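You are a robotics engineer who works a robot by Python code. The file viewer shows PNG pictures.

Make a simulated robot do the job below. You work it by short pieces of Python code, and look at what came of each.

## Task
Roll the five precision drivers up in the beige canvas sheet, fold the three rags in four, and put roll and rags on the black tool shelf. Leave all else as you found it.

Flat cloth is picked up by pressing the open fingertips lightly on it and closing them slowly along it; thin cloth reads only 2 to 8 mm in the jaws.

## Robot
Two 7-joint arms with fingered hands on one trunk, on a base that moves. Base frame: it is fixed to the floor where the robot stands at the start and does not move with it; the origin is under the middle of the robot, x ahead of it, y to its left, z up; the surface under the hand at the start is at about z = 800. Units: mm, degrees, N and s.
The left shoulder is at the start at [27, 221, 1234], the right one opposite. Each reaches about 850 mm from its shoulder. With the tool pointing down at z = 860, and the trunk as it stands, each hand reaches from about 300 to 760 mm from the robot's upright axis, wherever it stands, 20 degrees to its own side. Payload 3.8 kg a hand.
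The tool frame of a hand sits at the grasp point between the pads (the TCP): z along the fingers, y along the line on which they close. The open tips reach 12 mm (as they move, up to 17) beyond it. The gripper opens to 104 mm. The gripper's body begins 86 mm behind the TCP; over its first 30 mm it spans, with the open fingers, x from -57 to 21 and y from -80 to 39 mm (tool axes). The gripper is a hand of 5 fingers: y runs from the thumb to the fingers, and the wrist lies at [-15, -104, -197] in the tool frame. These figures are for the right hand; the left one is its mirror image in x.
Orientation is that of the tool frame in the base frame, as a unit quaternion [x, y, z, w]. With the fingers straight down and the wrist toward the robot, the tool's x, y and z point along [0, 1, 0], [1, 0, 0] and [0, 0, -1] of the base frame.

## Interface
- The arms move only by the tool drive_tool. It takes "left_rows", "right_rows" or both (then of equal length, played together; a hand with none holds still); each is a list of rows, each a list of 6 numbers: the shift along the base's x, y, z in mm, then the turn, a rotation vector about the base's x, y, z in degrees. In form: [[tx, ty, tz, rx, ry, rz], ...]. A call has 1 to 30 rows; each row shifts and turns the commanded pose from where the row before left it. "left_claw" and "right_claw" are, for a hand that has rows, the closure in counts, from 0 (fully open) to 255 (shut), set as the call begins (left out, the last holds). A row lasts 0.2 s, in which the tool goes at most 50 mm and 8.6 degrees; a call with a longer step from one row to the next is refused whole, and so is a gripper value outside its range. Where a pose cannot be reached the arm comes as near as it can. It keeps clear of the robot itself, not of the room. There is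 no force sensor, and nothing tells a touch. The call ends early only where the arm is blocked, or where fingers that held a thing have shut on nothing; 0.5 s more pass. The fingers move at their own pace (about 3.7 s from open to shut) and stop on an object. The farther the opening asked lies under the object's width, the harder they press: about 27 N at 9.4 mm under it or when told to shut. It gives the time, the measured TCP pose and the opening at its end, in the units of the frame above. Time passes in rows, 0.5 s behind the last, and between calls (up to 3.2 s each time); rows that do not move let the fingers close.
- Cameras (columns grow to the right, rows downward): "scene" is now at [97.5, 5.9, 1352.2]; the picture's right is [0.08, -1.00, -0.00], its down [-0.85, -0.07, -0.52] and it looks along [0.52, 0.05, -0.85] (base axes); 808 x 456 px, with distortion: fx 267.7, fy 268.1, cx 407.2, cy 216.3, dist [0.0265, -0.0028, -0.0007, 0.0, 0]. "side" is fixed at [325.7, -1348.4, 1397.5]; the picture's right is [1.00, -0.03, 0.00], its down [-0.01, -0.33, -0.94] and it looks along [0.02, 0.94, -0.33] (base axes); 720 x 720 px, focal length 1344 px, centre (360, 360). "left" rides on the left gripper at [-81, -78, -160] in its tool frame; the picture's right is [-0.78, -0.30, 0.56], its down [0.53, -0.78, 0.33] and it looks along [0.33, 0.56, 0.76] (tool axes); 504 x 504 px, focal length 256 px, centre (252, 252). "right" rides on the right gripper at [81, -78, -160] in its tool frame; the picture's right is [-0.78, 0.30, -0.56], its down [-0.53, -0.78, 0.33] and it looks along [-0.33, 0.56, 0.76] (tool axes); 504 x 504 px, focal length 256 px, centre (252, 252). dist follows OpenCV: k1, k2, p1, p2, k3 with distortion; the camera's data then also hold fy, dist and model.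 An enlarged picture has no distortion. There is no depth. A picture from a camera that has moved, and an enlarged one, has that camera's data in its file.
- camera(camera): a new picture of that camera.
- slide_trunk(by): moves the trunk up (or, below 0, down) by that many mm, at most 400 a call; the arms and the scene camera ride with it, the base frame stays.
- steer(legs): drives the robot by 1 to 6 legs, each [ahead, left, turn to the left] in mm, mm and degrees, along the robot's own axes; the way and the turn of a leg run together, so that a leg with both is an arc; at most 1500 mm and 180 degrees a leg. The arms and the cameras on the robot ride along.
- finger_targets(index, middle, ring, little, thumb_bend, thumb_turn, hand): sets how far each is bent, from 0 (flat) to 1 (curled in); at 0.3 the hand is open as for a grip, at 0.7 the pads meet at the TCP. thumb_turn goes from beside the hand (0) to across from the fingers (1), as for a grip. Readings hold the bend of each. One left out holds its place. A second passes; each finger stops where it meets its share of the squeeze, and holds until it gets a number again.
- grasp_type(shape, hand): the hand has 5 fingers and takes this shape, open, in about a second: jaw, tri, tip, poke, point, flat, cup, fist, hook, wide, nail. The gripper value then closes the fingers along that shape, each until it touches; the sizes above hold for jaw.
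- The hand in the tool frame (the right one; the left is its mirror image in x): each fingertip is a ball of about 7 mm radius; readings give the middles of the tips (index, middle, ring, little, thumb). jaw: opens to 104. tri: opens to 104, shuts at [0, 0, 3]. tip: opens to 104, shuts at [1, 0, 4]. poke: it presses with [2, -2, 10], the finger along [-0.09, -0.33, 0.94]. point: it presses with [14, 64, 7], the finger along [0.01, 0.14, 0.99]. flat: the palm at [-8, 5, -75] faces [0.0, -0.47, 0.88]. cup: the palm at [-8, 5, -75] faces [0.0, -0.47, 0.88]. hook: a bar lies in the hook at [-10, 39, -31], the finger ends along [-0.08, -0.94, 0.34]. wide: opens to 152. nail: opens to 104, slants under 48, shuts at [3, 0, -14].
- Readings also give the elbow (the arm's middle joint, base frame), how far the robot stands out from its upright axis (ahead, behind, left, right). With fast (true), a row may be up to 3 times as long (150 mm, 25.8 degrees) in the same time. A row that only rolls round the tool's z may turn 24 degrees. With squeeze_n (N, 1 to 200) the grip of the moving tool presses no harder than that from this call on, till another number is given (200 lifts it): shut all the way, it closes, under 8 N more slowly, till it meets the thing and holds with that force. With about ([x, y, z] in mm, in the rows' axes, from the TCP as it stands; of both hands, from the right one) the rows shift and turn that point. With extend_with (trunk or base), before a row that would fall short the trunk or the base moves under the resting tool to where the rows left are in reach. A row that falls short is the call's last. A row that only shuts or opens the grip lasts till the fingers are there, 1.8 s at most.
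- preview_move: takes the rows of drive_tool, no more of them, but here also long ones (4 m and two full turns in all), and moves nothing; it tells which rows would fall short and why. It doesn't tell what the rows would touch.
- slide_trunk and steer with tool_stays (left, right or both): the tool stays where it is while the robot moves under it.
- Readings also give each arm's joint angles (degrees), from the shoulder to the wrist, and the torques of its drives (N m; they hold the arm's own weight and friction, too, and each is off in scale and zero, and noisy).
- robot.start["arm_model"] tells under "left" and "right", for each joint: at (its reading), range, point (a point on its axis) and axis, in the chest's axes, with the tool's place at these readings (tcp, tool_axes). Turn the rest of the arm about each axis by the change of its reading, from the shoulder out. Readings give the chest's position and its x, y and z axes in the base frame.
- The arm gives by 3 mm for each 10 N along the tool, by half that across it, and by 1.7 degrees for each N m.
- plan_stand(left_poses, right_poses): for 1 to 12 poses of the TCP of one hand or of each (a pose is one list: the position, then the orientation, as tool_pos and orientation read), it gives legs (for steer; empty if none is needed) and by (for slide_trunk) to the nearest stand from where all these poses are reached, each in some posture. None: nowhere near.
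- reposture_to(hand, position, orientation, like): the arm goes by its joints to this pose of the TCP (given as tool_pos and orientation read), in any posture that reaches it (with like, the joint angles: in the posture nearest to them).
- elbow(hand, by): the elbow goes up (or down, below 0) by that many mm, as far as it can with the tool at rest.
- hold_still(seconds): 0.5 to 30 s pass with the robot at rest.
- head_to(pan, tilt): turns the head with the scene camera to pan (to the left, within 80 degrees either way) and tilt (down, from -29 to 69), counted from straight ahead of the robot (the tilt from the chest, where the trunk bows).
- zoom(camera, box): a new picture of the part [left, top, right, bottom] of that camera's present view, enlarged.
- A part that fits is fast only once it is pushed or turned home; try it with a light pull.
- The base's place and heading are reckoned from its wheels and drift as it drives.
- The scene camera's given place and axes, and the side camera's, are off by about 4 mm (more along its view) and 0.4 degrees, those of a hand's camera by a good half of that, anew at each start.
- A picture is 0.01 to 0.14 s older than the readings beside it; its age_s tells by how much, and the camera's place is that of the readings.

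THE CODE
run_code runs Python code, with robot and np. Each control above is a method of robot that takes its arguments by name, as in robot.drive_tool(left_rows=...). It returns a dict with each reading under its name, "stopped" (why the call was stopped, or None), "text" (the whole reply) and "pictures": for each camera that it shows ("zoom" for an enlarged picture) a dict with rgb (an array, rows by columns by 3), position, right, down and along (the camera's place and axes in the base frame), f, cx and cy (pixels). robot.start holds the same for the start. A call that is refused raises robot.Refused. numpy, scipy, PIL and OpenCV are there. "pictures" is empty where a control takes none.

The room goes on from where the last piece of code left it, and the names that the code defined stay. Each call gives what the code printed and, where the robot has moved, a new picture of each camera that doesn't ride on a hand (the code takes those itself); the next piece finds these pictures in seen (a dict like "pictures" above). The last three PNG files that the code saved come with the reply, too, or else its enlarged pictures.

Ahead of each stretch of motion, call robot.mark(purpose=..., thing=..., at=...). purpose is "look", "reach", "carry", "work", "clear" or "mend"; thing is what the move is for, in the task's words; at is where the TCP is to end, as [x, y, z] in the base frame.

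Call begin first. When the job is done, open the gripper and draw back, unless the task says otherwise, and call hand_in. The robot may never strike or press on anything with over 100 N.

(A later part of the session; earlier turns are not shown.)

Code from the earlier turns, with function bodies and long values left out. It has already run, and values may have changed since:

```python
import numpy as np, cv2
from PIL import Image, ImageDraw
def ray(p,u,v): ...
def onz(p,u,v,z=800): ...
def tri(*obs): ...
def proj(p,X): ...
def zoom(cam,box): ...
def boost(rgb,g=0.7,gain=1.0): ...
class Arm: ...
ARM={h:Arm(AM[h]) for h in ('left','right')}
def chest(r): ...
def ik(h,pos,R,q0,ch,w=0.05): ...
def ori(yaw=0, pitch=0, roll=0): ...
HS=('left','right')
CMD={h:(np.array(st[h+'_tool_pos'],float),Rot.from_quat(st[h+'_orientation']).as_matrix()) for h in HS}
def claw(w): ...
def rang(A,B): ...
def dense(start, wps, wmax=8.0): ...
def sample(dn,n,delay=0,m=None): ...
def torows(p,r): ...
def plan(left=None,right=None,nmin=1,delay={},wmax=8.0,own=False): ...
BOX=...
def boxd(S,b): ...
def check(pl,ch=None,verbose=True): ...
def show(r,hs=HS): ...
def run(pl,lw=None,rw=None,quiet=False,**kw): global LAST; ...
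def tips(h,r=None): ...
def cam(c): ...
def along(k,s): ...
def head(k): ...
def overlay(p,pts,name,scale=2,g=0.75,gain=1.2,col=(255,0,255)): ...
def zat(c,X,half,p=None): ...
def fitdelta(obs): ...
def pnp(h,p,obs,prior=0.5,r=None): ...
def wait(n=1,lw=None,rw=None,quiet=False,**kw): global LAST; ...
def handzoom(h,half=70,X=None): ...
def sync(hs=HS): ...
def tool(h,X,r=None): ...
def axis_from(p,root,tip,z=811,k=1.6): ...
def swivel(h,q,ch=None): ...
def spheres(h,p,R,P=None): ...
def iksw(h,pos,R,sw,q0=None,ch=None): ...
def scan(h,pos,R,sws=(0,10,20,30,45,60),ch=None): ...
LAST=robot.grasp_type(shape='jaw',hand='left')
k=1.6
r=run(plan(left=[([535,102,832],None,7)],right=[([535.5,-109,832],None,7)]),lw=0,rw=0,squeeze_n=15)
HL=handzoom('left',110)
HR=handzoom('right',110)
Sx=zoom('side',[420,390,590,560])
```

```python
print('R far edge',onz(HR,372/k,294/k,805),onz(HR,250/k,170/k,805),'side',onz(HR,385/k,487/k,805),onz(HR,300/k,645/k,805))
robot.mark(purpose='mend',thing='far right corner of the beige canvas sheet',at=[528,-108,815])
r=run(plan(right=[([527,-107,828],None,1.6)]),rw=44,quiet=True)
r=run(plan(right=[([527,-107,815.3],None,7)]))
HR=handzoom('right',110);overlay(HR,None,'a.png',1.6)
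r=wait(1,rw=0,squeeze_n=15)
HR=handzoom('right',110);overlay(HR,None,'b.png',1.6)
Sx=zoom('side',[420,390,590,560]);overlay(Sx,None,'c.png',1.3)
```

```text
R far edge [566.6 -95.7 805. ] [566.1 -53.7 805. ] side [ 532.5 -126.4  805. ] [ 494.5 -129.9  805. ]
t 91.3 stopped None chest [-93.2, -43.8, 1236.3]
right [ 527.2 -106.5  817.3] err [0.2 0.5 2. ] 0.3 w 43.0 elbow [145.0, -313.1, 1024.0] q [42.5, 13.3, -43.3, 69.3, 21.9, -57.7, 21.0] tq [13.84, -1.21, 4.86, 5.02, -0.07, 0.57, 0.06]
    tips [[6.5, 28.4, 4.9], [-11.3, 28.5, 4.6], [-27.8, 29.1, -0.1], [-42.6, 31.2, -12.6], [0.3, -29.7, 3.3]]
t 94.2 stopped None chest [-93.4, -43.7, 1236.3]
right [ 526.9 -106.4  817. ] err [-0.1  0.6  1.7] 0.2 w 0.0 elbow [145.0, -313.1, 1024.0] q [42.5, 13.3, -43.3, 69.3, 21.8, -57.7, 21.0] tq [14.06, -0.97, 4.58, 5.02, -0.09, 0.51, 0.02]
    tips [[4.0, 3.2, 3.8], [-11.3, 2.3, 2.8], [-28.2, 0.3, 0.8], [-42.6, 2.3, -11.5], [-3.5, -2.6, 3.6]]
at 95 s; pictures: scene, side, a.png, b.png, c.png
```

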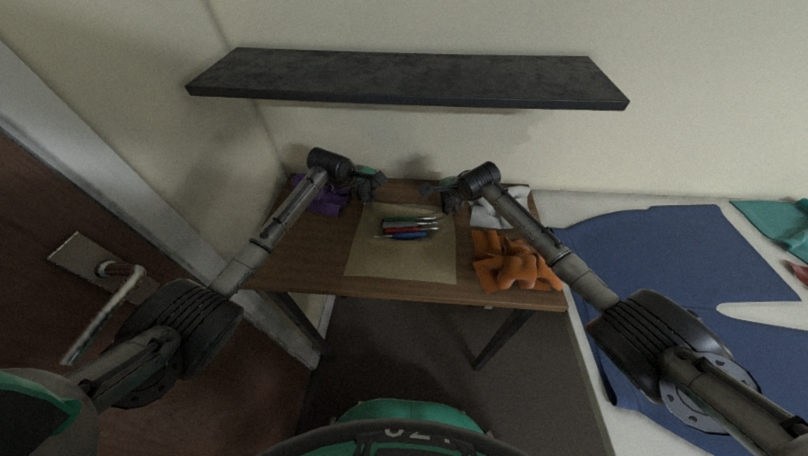

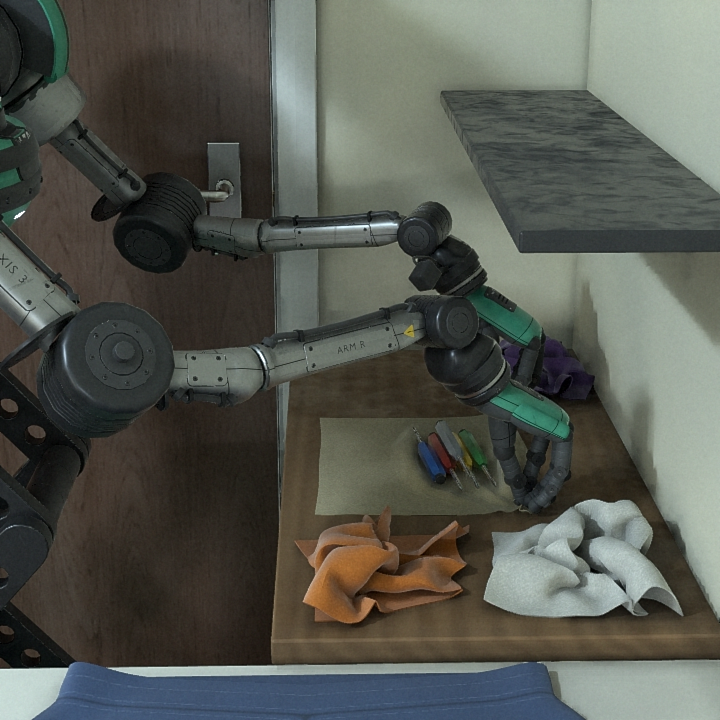

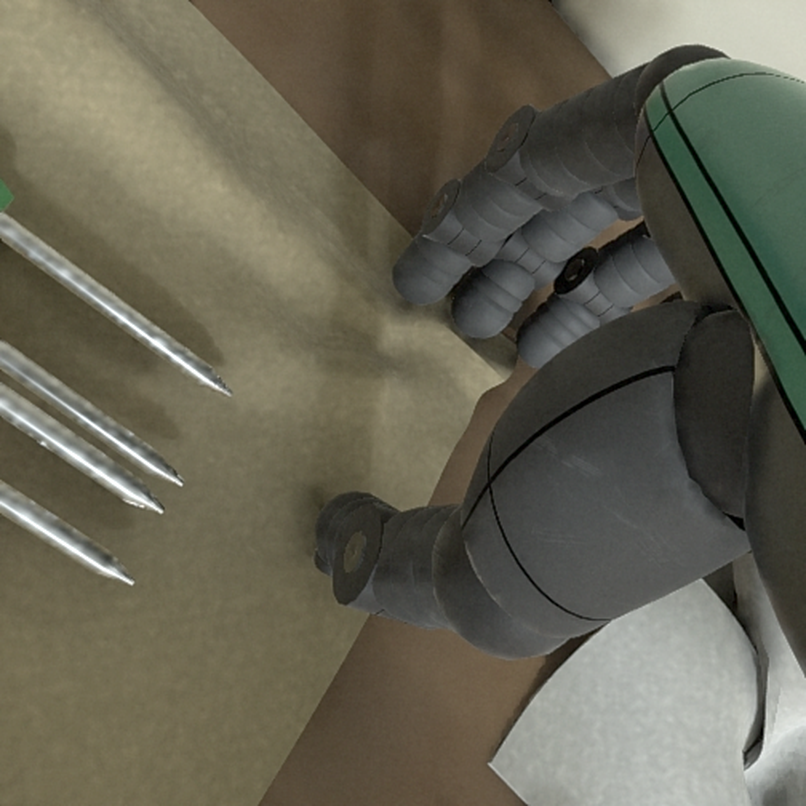

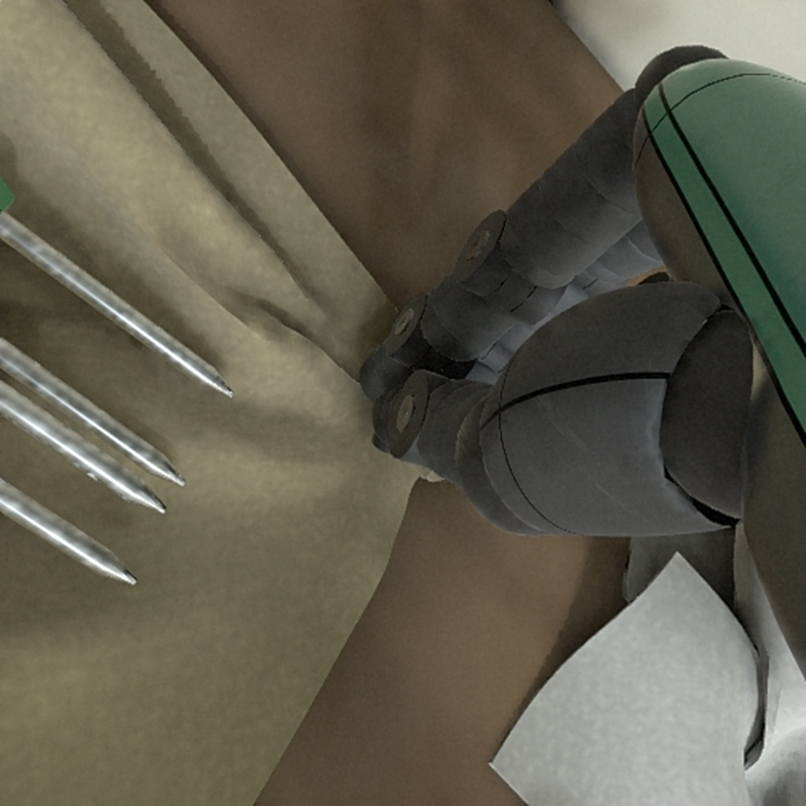

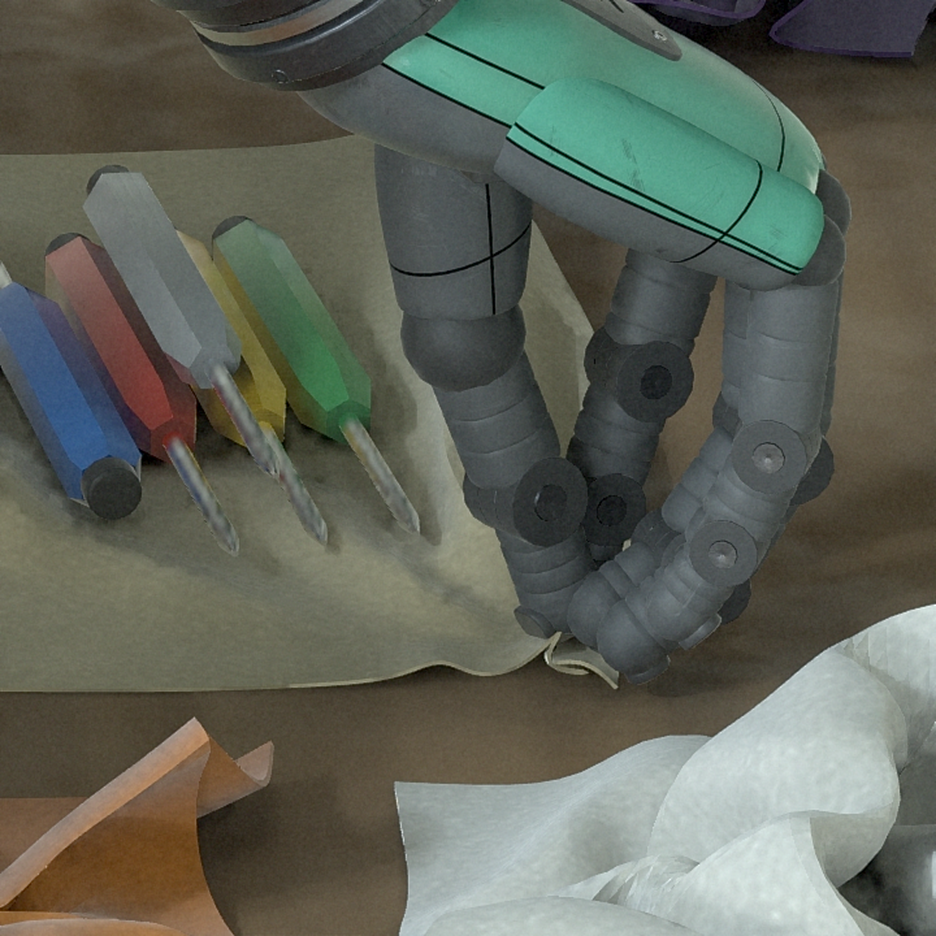

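```python
robot.mark(purpose='work',thing='roll the beige canvas sheet over the drivers',at=[527,-107,834])
r=run(plan(right=[([527,-107,834],None,7)]))
if r['stopped']: sync()
HR=handzoom('right',110);overlay(HR,None,'b.png',1.6)
Sx=zoom('side',[420,390,590,560]);overlay(Sx,None,'c.png',1.3)
Zs=zoom('scene',[335,175,480,257]);overlay(Zs,None,'a.png',1.6)
```

```text
t 96.4 stopped None chest [-92.8, -43.9, 1235.8]
right [ 527.1 -107.1  833.5] err [ 0.1 -0.1 -0.5] 0.3 w 0.0 elbow [149.2, -319.0, 1028.0] q [43.7, 14.7, -44.2, 71.9, 23.2, -60.0, 22.1] tq [15.97, -0.94, 5.91, 6.19, -0.05, 0.87, 0.0]
    tips [[4.0, 3.2, 3.8], [-11.3, 2.1, 3.8], [-27.6, 0.7, 0.8], [-42.8, 2.5, -12.0], [-2.2, -4.2, 2.7]]
at 98 s; pictures: scene, side, b.png, c.png, a.png
```

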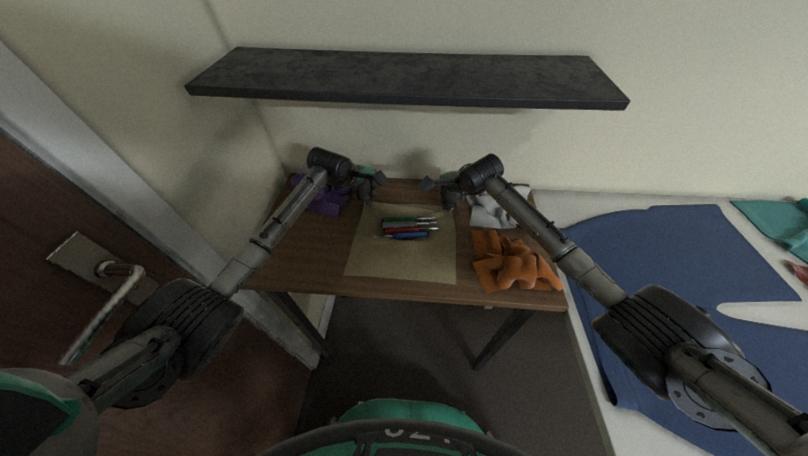

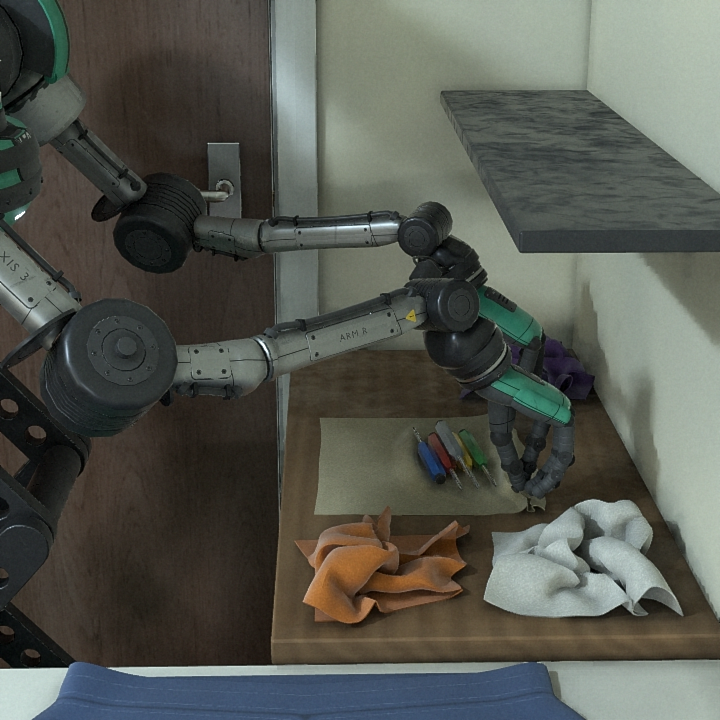

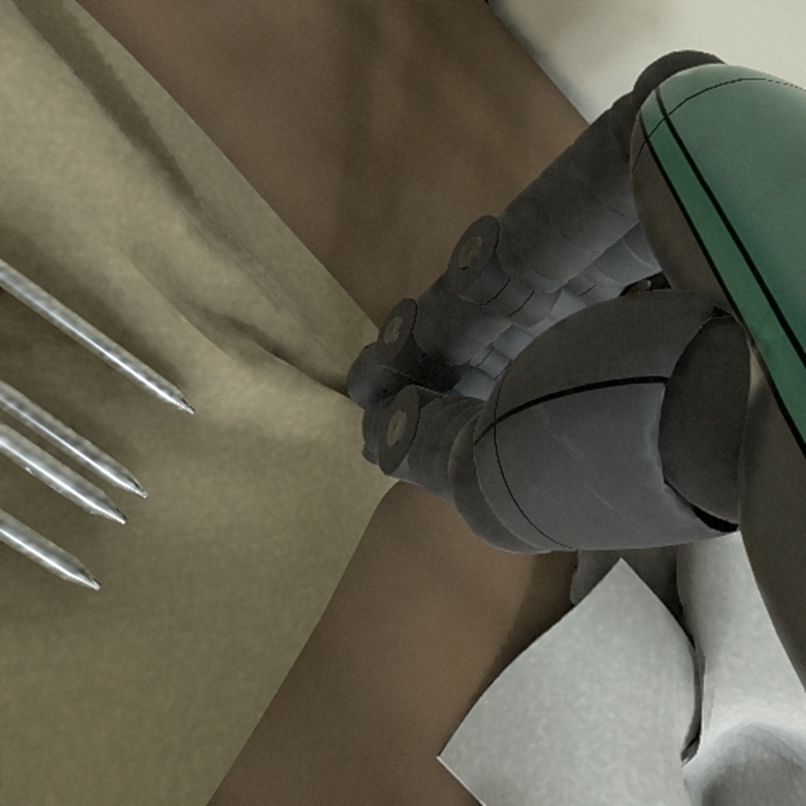

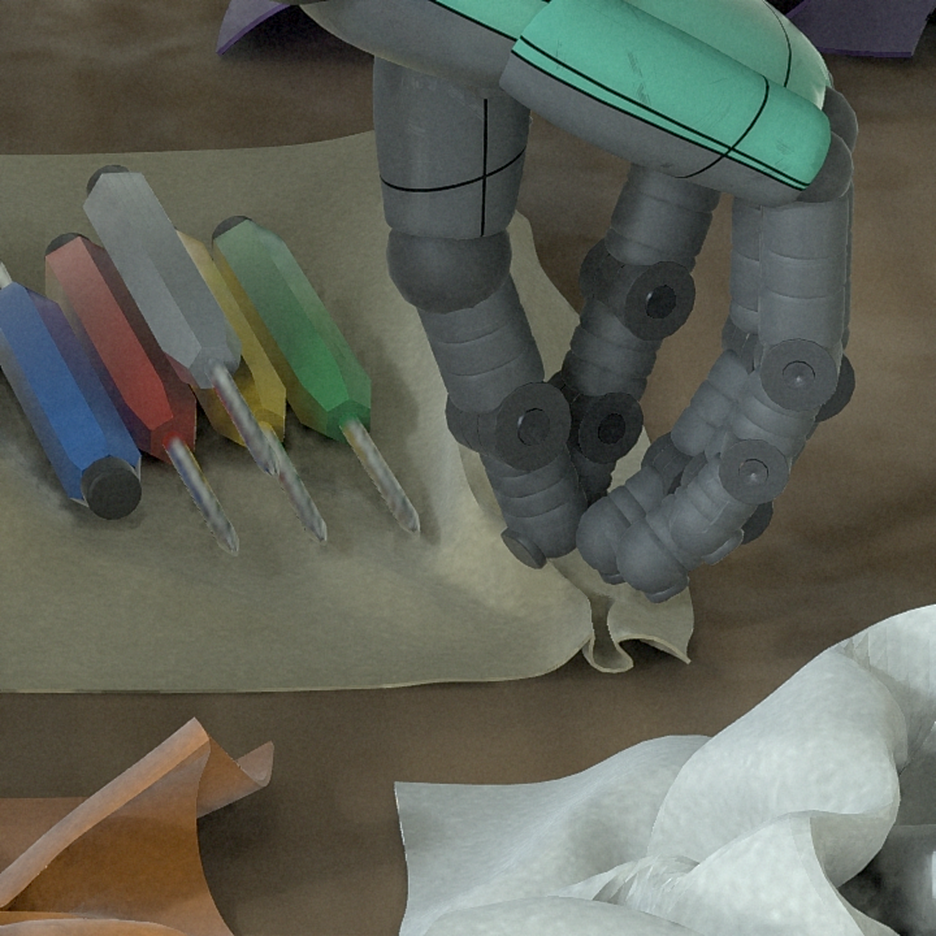

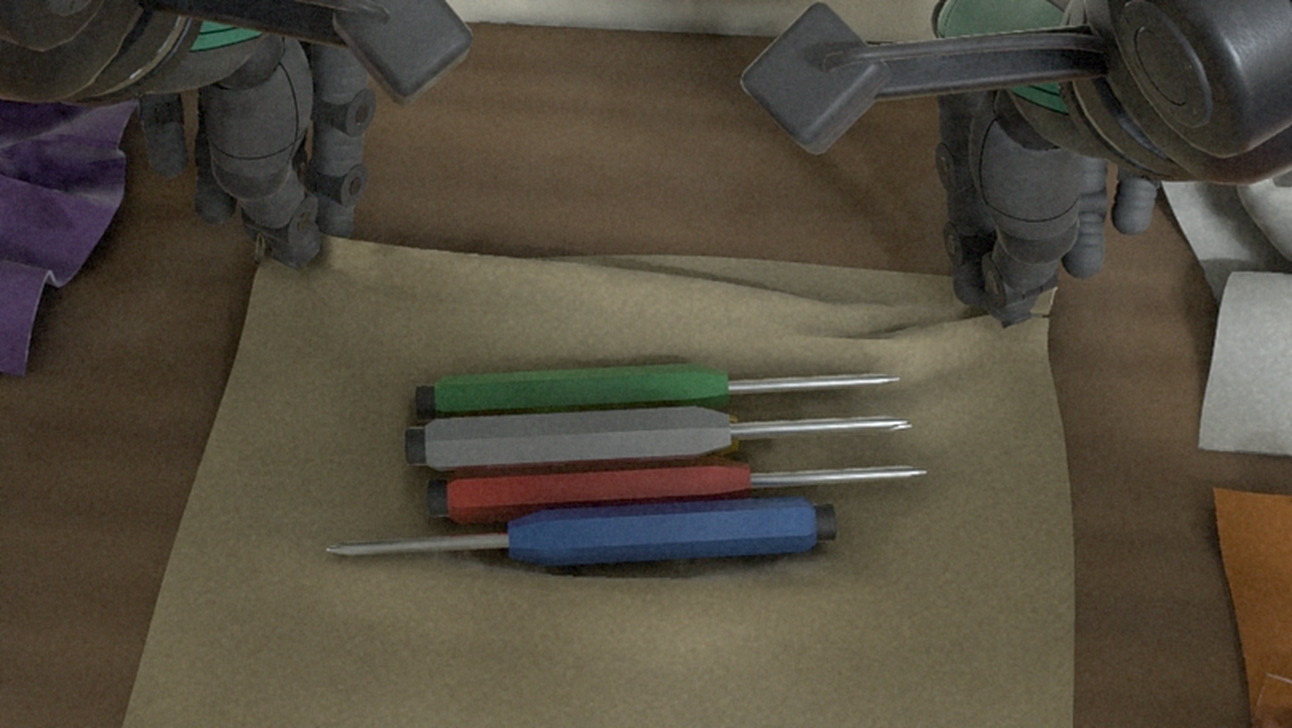

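```python
print('R far edge',onz(HR,372/k,322/k,806),onz(HR,280/k,222/k,806),'side',onz(HR,375/k,510/k,806),onz(HR,300/k,660/k,805),'ridge',onz(HR,345/k,395/k,815),'green tip',onz(HR,193/k,412/k,812))
print('corner',tri((Sx,690/1.3,662/1.3),(Zs,1057/1.6,290/1.6)))
robot.mark(purpose='mend',thing='far right corner of the beige canvas sheet',at=[522,-107,814])
r=run(plan(right=[([522,-105,830],ori(12,1.5),1.1)]),rw=36,quiet=True)
print(tips('right')[[0,1,4]])
HR=handzoom('right',110);T=tips('right')[[0,1,4]].copy();T[:,2]=806;overlay(HR,T,'b.png',1.6)
```

```text
R far edge [553.1 -98.3 806. ] [554.2 -65.5 806. ] side [ 518.9 -125.8  806. ] [ 484.7 -130.5  805. ] ridge [ 529.2 -101.4  815. ] green tip [503.9 -79.1 812. ]
corner (array([ 545. , -126.1,  802. ]), [0.1, 0.1])
[[ 544.5  -93.5  826. ]
 [ 547.9 -110.1  825.8]
 [ 496.1 -110.4  825.4]]
at 101 s; pictures: scene, side, b.png
```

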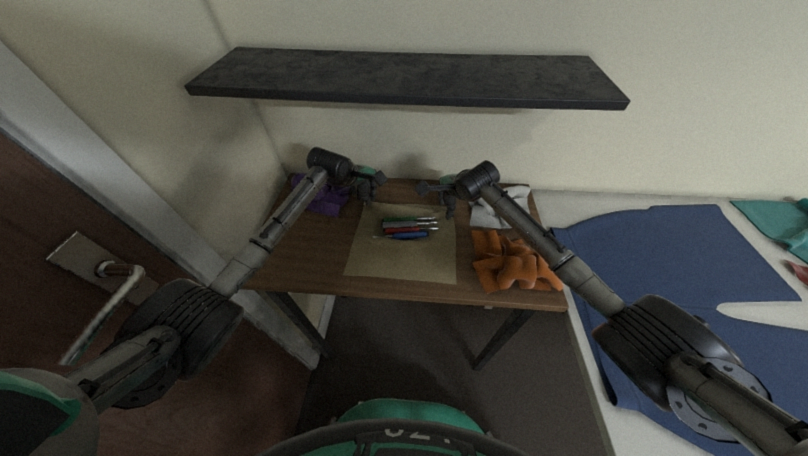

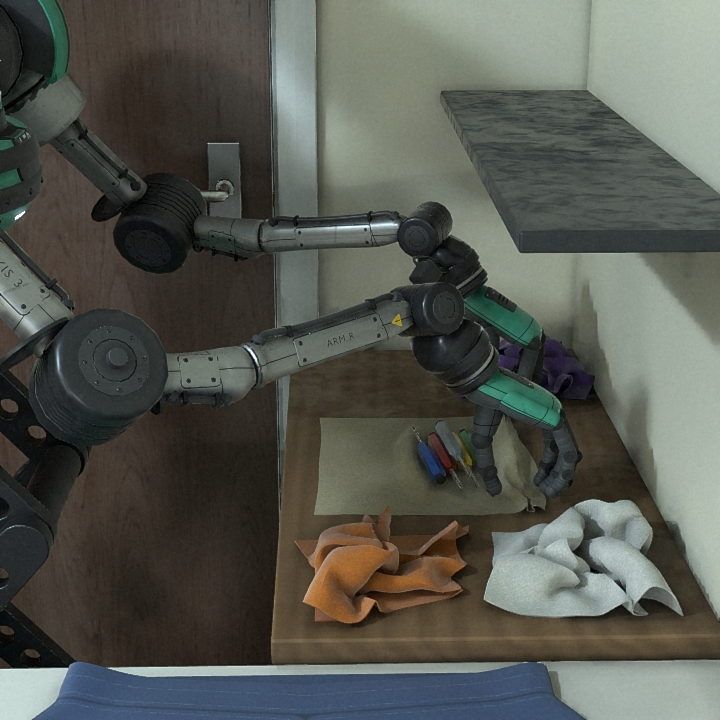

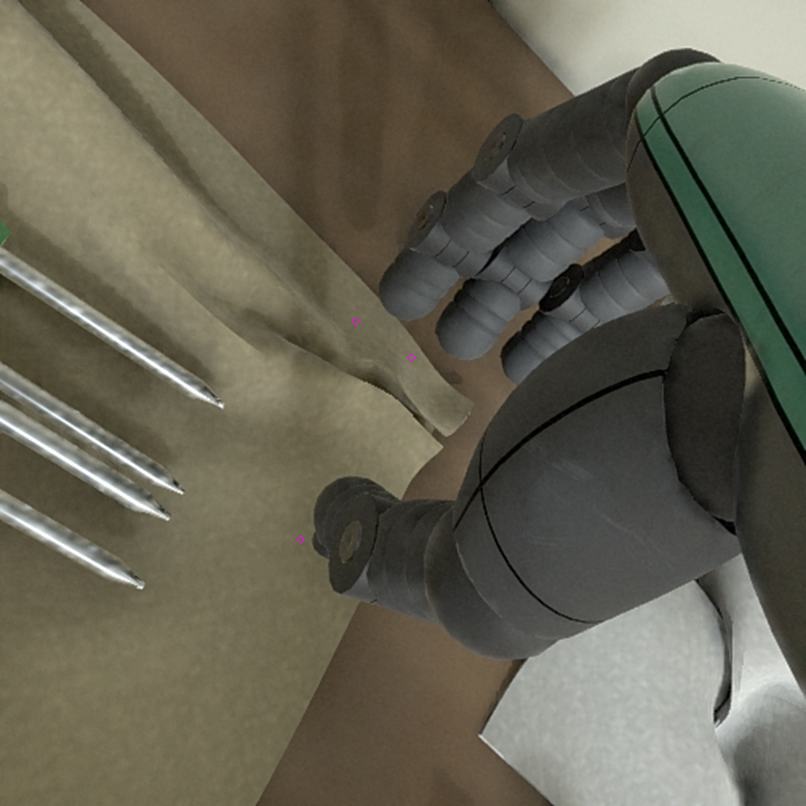

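```python
r=run(plan(right=[([522,-105,814],None,7)]))
u=ori(12)[:,1]
r=run(plan(right=[(np.array([522,-105,814])-u*15,None,2.6)]),rw=0,squeeze_n=15)
Sx=zoom('side',[420,390,590,560]);overlay(Sx,None,'a.png',1.3)
robot.mark(purpose='work',thing='roll the beige canvas sheet over the drivers',at=[512,-108,836])
r=run(plan(right=[([512,-108,836],None,7)]))
if r['stopped']: sync()
HR=handzoom('right',110);overlay(HR,None,'b.png',1.6)
Sx=zoom('side',[420,390,590,560]);overlay(Sx,None,'c.png',1.3)
```

```text
t 105.8 stopped None chest [-94.0, -44.0, 1236.0]
right [ 521.6 -104.5  817.4] err [-0.4  0.5  3.4] 0.2 w 37.5 elbow [139.0, -317.2, 1018.0] q [41.0, 14.2, -44.5, 72.4, 17.9, -57.8, 27.2] tq [12.42, -0.55, 4.68, 4.76, 0.03, 0.41, -0.02]
    tips [[6.0, 24.8, 3.9], [-11.0, 24.6, 4.1], [-28.3, 25.1, 0.1], [-42.9, 28.2, -12.5], [-0.3, -26.0, 3.1]]
t 107.8 stopped None chest [-93.7, -44.1, 1235.9]
right [ 508.  -106.7  817.6] err [0.7 1.4 3.6] 0.5 w 0.0 elbow [129.0, -325.9, 1011.9] q [38.7, 16.1, -44.3, 77.1, 17.1, -59.2, 28.3] tq [11.29, 0.02, 4.03, 4.47, -0.02, 0.21, 0.03]
    tips [[6.1, 2.9, 4.0], [-11.2, 1.5, 4.4], [-27.9, -0.2, 0.1], [-42.9, 1.9, -12.1], [-0.4, -9.5, 3.9]]
t 109.6 stopped None chest [-92.8, -43.9, 1235.8]
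right [ 512.3 -107.9  836.1] err [0.3 0.1 0.1] 0.2 w 0.0 elbow [134.0, -328.0, 1017.0] q [39.9, 16.3, -43.6, 78.5, 18.1, -61.8, 27.8] tq [15.9, -1.25, 5.99, 5.85, -0.15, 0.76, -0.04]
    tips [[3.5, 2.7, 4.0], [-9.6, 2.5, 4.9], [-27.9, -0.2, 0.1], [-42.4, 2.0, -13.1], [0.0, -10.1, 2.7]]
at 110 s; pictures: scene, side, a.png, b.png, c.png
```

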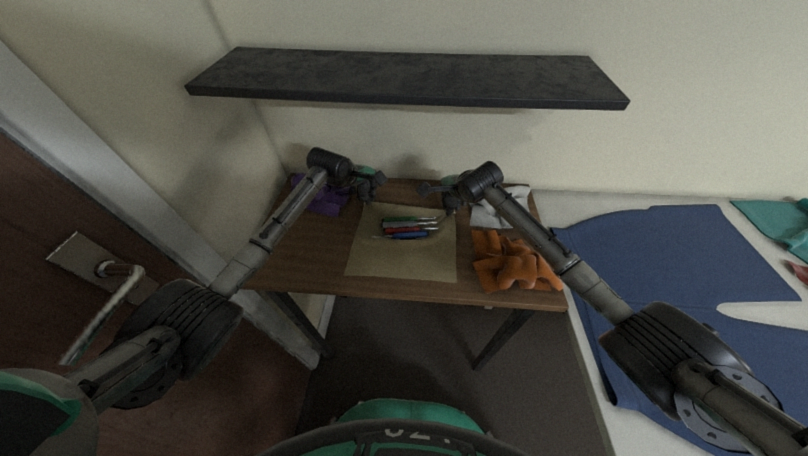

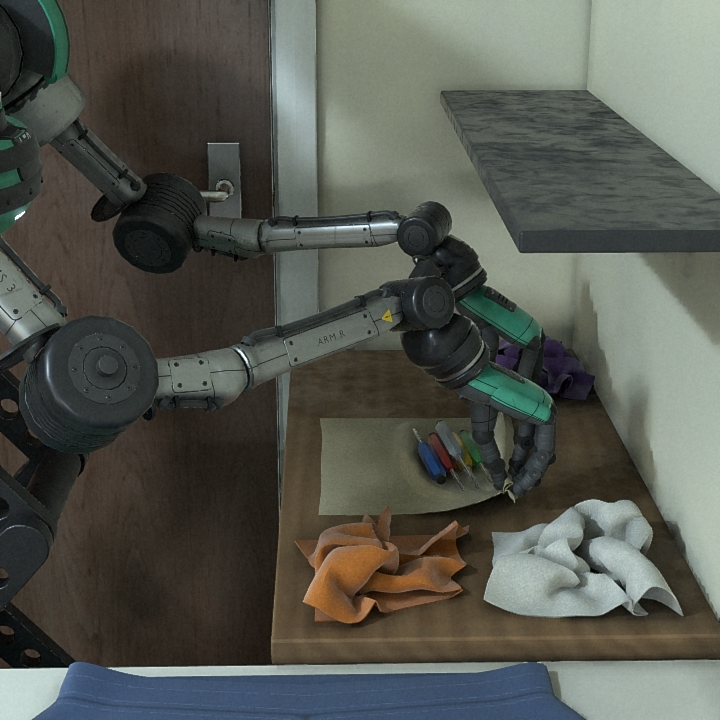

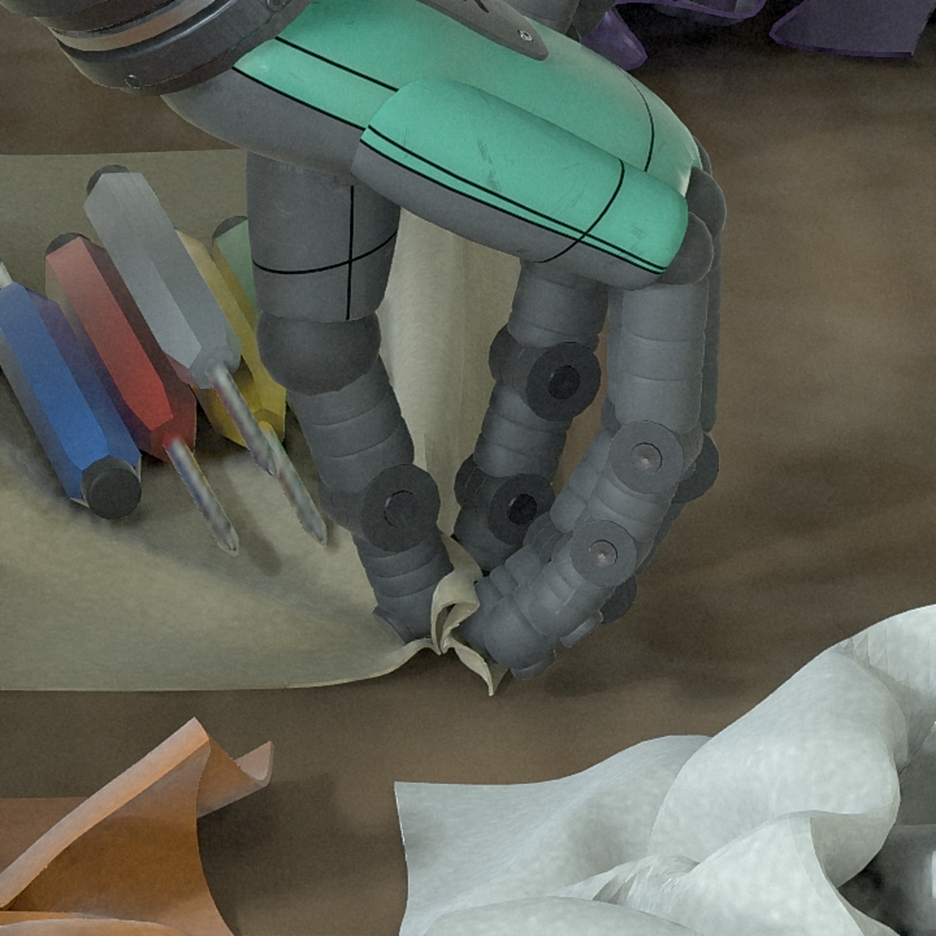

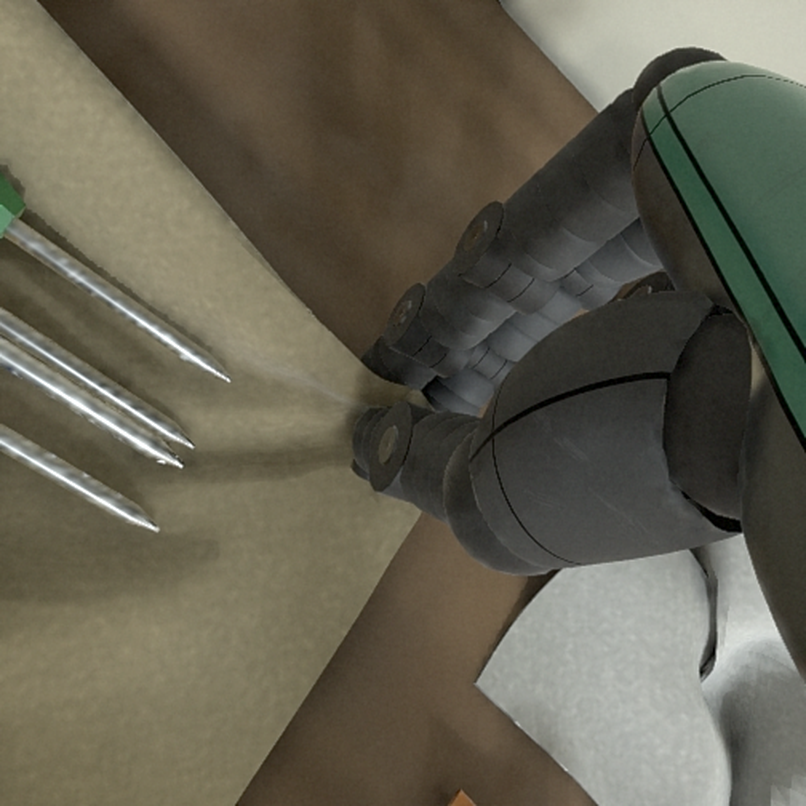

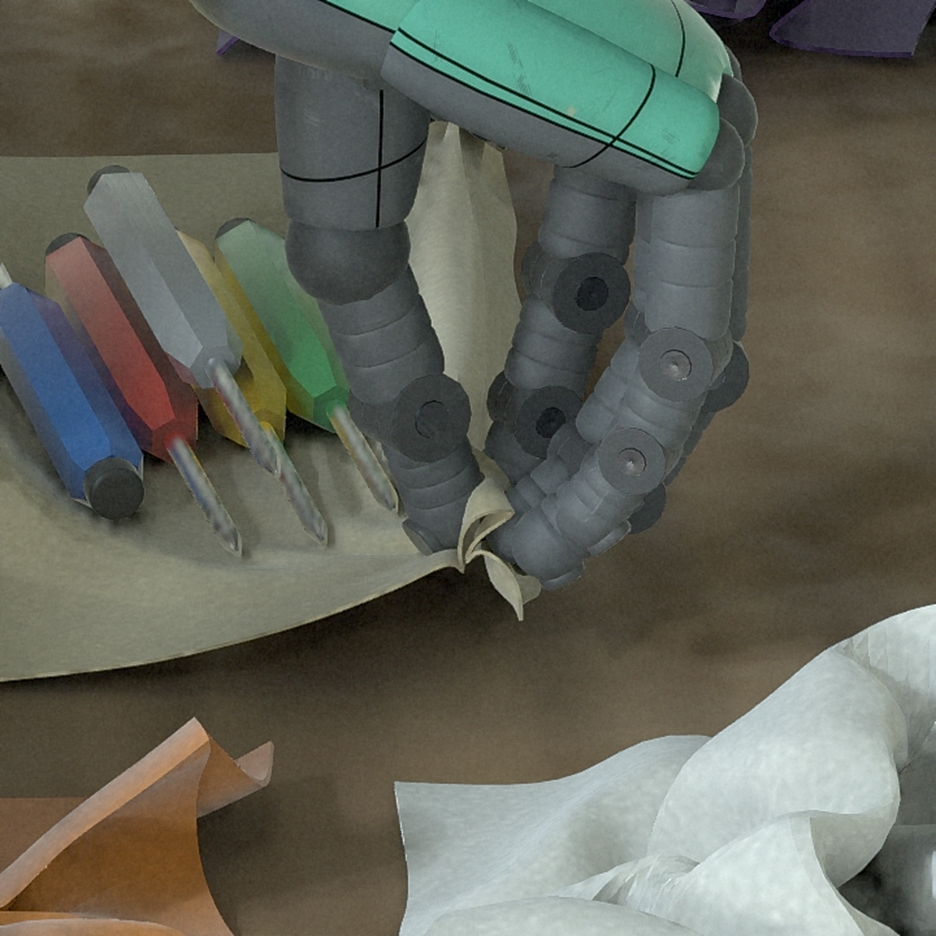

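```python
robot.mark(purpose='work',thing='roll the beige canvas sheet over the drivers',at=[488,-108,862])
pl=plan(left=[([520,102,858],ori(-15,5),10),([494,102,880],ori(-15,12),10)],right=[([503,-108,850],ori(13,6),10),([488,-108,862],ori(15,12),10)])
check(pl)
r=run(pl)
if r['stopped']: sync()
def views(sbox=[380,370,580,570],cbox=[330,180,490,300],hand=True,half=170):
    global HL,HR,Sx,Zs
    Sx=zoom('side',sbox);overlay(Sx,None,'c.png',1.3)
    Zs=zoom('scene',cbox);overlay(Zs,None,'a.png',1.6)
    if hand:
        HL=cam('left');HR=cam('right')
        im=Image.new('RGB',(1612,806));im.paste(overlay(HL,None,None,1.6),(0,0));im.paste(overlay(HR,None,None,1.6),(806,0));im.save('b.png')
views()
```

```text
left end q [ 22.6  23.  -23.2  98.2  19.7 -58.1  12.1] elbow [ 63.  280.2 984.3]
right end q [ 31.7  23.3 -42.7  94.3  12.2 -56.3  31.6] elbow [  96.3 -362.3 1000.6]
rows 8 {'left lever': (-3, 16, 8), 'hands': (31, (14, 14), 0)}
every row is in reach
t 111.6 stopped None chest [-92.9, -43.9, 1235.8]
left [493.8 102.6 879.7] err [-0.2  0.6 -0.3] 0.3 w 0.0 elbow [62.8, 279.9, 984.9] q [22.8, 23.0, -23.4, 98.2, 19.4, -58.3, 12.4] tq [11.39, 2.91, 4.13, 6.79, -0.13, 0.73, 0.02]
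    tips [[-7.2, 5.4, 5.3], [11.3, -0.3, 4.2], [28.2, -0.1, 0.2], [42.4, 2.3, -11.8], [-0.9, -5.0, 3.2]]
right [ 487.5 -107.7  861.6] err [-0.5  0.3 -0.4] 0.1 w 0.0 elbow [96.1, -361.0, 1000.0] q [31.6, 23.1, -42.6, 94.3, 12.0, -56.6, 31.5] tq [14.08, -0.15, 6.52, 6.2, -0.31, 0.98, 0.04]
    tips [[3.5, 2.7, 4.0], [-9.5, 0.9, 4.4], [-27.9, -0.2, 0.1], [-42.4, 2.0, -13.1], [0.0, -10.1, 2.7]]
at 112 s; pictures: scene, side, c.png, a.png, b.png
```

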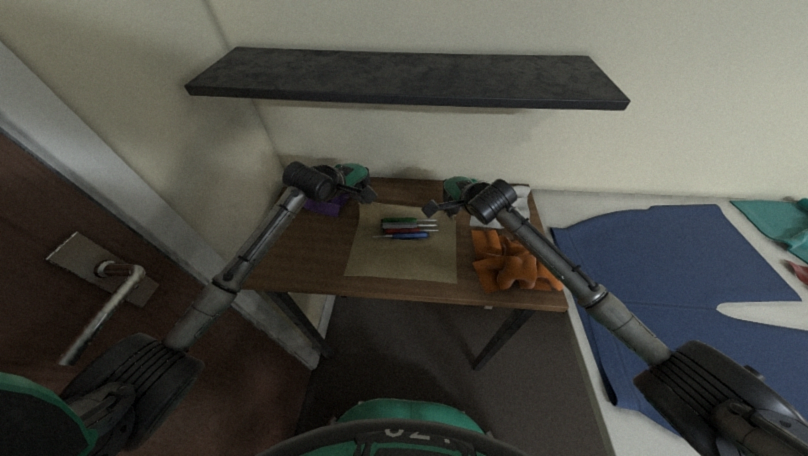

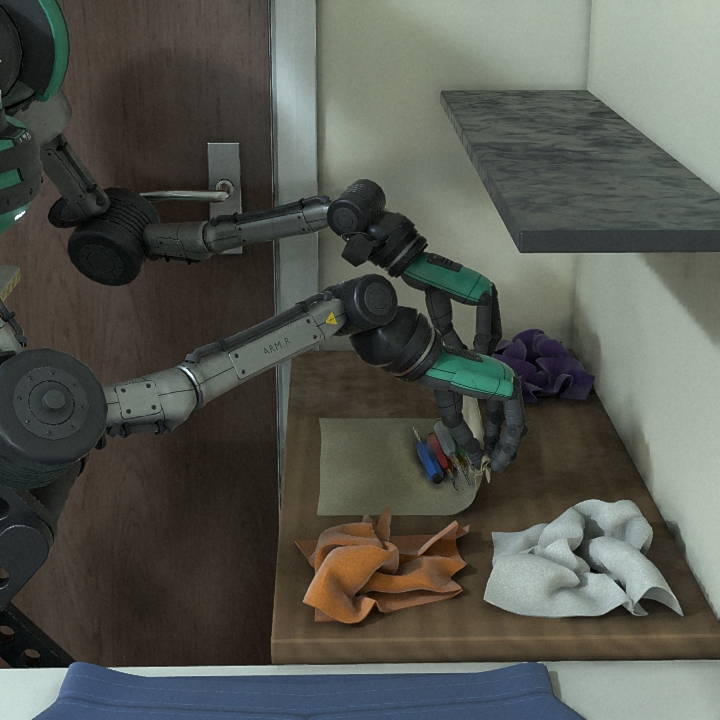

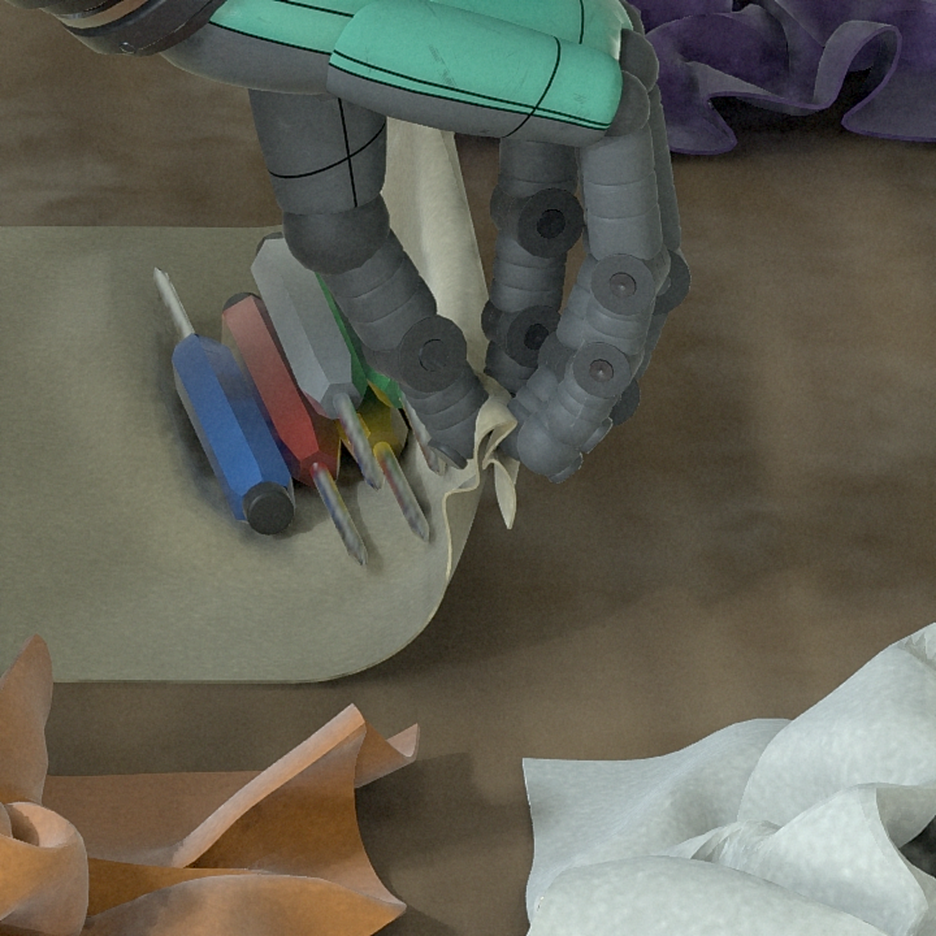

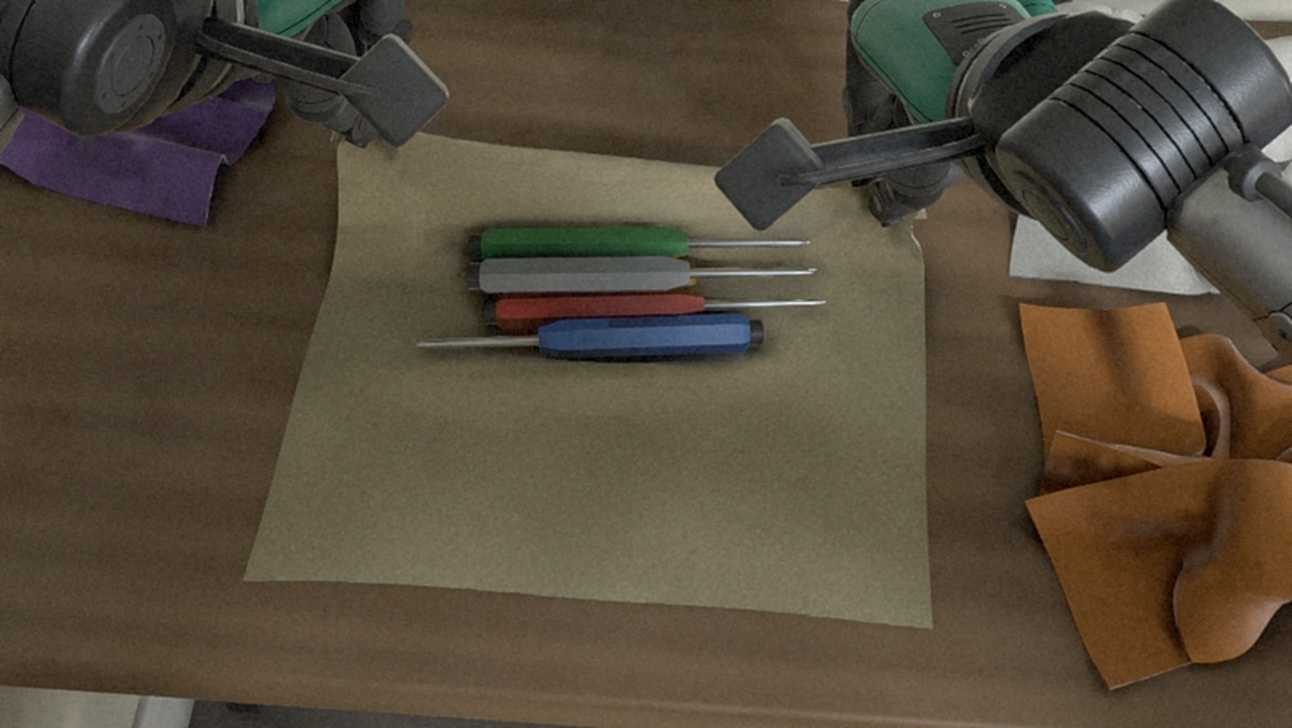

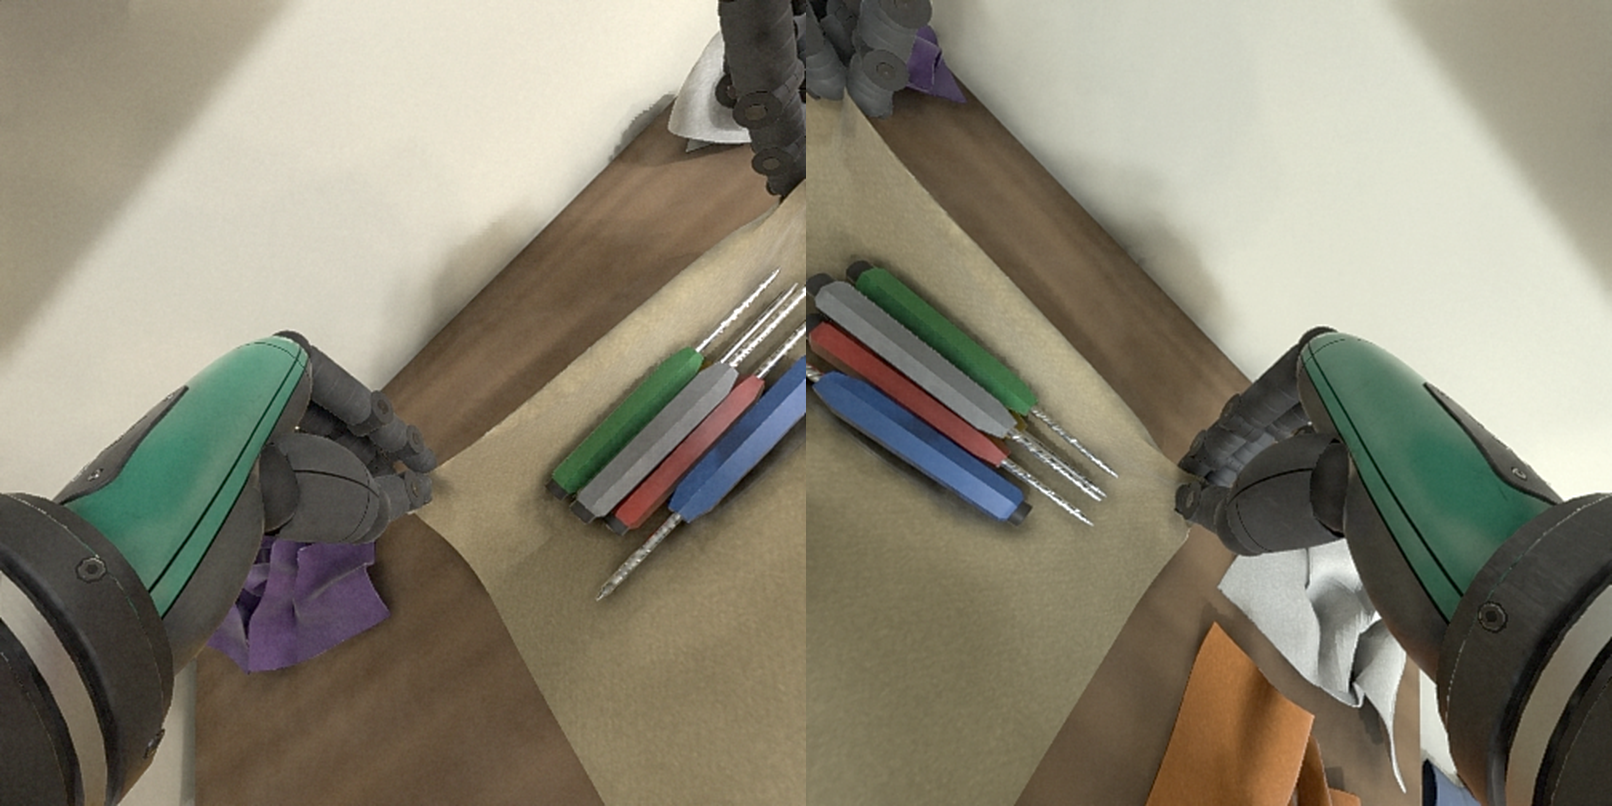

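```python
def check(pl,ch=None,verbose=True,q0=None):
    ch=ch or chest(LAST);n=len(next(iter(pl.values()))[0]);q={h:np.array(LAST[h+'_joint angles']) for h in HS};res={};SS={};qmin={}
    if q0: q.update(q0)
    for i in range(n):
        for h in HS:
            if h in pl: p,R=pl[h][0][i],pl[h][1][i].as_matrix()
            elif i==0: p,R=CMD[h]
            else: continue
            q[h],e,er,P=ik(h,p,R,q[h],ch);SS[h]=spheres(h,p,R,P)
            if h in pl:
                if e>2 or er>1: res[h+' ikerr']=(round(e,1),round(er,1),i)
                m=np.minimum(q[h]-ARM[h].rng[:,0],ARM[h].rng[:,1]-q[h])
                if m.min()<3 and i>0: res[h+' limit']=(int(m.argmin())+1,i)
                if h=='left' and q[h][1]<qmin.get('q2',(99,))[0]: qmin['q2']=(round(q[h][1],1),i)
                for k,b in BOX.items():
                    d,j=boxd(SS[h],b)
                    if i>0 and d<res.get(h+' '+k,(45,))[0] and not(k=='table' and d>8): res[h+' '+k]=(round(d),j,i)
                if i==n-1 and verbose: print(h,'end q',q[h],'elbow',P[3])
        A,B=SS['left'],SS['right'];M=np.linalg.norm(A[:,None,:3]-B[None,:,:3],axis=2)-A[:,None,3]-B[None,:,3]
        if M.min()<res.get('hands',(60,))[0]: res['hands']=(round(M.min()),tuple(int(x) for x in np.unravel_index(M.argmin(),M.shape)),i)
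    print('rows',n-1,res,qmin)
    res['_q']=q
    return res
def go(pl,margin=12,allow=(),**kw):
    res=check(pl);bad=[k for k,v in res.items() if k!='_q' and k not in allow and ('ikerr' in k or k=='left limit' or ('limit' not in k and v[0]<(margin if 'table' not in k else 0)))]
    n=len(next(iter(pl.values()))[0])-1
    if n<=30 and not bad:
        t=robot.preview_move(**{h+'_rows':torows(*pl[h]) for h in pl})['text']
        if not t.startswith('every row'): print(t);bad=['preview']
    if bad: print('NOT RUN:',bad);raise SystemExit
    r=run(pl,**kw)
    if r['stopped']: sync(list(pl));raise SystemExit
    return r
scan('left',*CMD['left'],(0,10,20,30))
LAST=robot.elbow(hand='left',by=-24);show(LAST,['left'])
robot.mark(purpose='work',thing='roll the beige canvas sheet over the drivers',at=[458,-108,843])
pl=plan(left=[([466,102,872],ori(-14,18),9),([438,102,845],ori(-14,22),9)],right=[([474,-108,857],ori(15,18),9),([458,-108,843],ori(15,22),9)])
r=go(pl)
views()
```

```text
sw 0 [ 17.   -0.8  -3.1  98.2   9.9 -63.7 -12.1] 0.0 [ 44.6 171.6 956.8]
  sw 10 [ 17.9   7.1  -9.2  98.2  13.3 -62.3  -4.3] 0.0 [ 48.  208.6 959.8]
  sw 20 [ 19.6  14.9 -15.7  98.2  16.5 -60.5   3.6] 0.0 [ 54.  244.3 968.6]
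  sw 30 [ 22.4  22.4 -22.6  98.2  19.5 -58.3  11.5] 0.0 [ 62.3 277.7 983. ]
t 112.9 stopped None chest [-92.7, -43.9, 1236.0]
left [493.9 102.2 879.6] err [-0.1  0.2 -0.4] 0.2 w 0.0 elbow [51.2, 231.2, 964.9] q [18.9, 12.0, -13.3, 98.2, 15.1, -61.3, 0.9] tq [11.39, 1.68, 1.87, 6.96, -0.06, 0.95, 0.01]
    tips [[-9.1, 5.3, 6.0], [11.3, -0.3, 4.2], [28.2, -0.1, 0.2], [42.4, 2.3, -11.8], [-0.9, -5.0, 3.2]]
left end q [  0.   13.3 -11.5 108.7  10.8 -43.3   2. ] elbow [-40.7 238.3 947. ]
right end q [ 19.3  25.9 -41.1 101.3  -3.4 -44.9  39.6] elbow [  42.3 -375.2  979.1]
rows 9 {'hands': (51, (14, 14), 0)} {'q2': (np.float64(12.1), 0)}
t 115.6 stopped None chest [-92.9, -44.0, 1236.0]
left [438.1 102.  844.7] err [ 0.1  0.  -0.3] 0.2 w 0.0 elbow [-39.9, 239.3, 947.1] q [0.2, 13.5, -11.7, 108.6, 10.8, -43.5, 2.2] tq [7.8, 1.16, 1.44, 7.19, 0.0, 0.95, -0.06]
    tips [[-9.1, 5.3, 6.0], [11.3, -0.3, 4.2], [28.2, -0.1, 0.2], [42.4, 2.3, -11.8], [-0.9, -5.0, 3.2]]
right [ 458.  -108.4  842.2] err [-0.  -0.4 -0.8] 0.2 w 0.0 elbow [41.9, -374.9, 978.9] q [19.4, 25.9, -41.1, 101.2, -3.2, -44.9, 39.2] tq [10.76, 0.24, 5.72, 6.97, -0.34, 0.98, 0.03]
    tips [[3.5, 2.7, 4.0], [-9.5, 0.9, 4.4], [-27.9, -0.2, 0.1], [-42.4, 2.0, -13.1], [0.0, -10.1, 2.7]]
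at 116 s; pictures: scene, side, c.png, a.png, b.png
```

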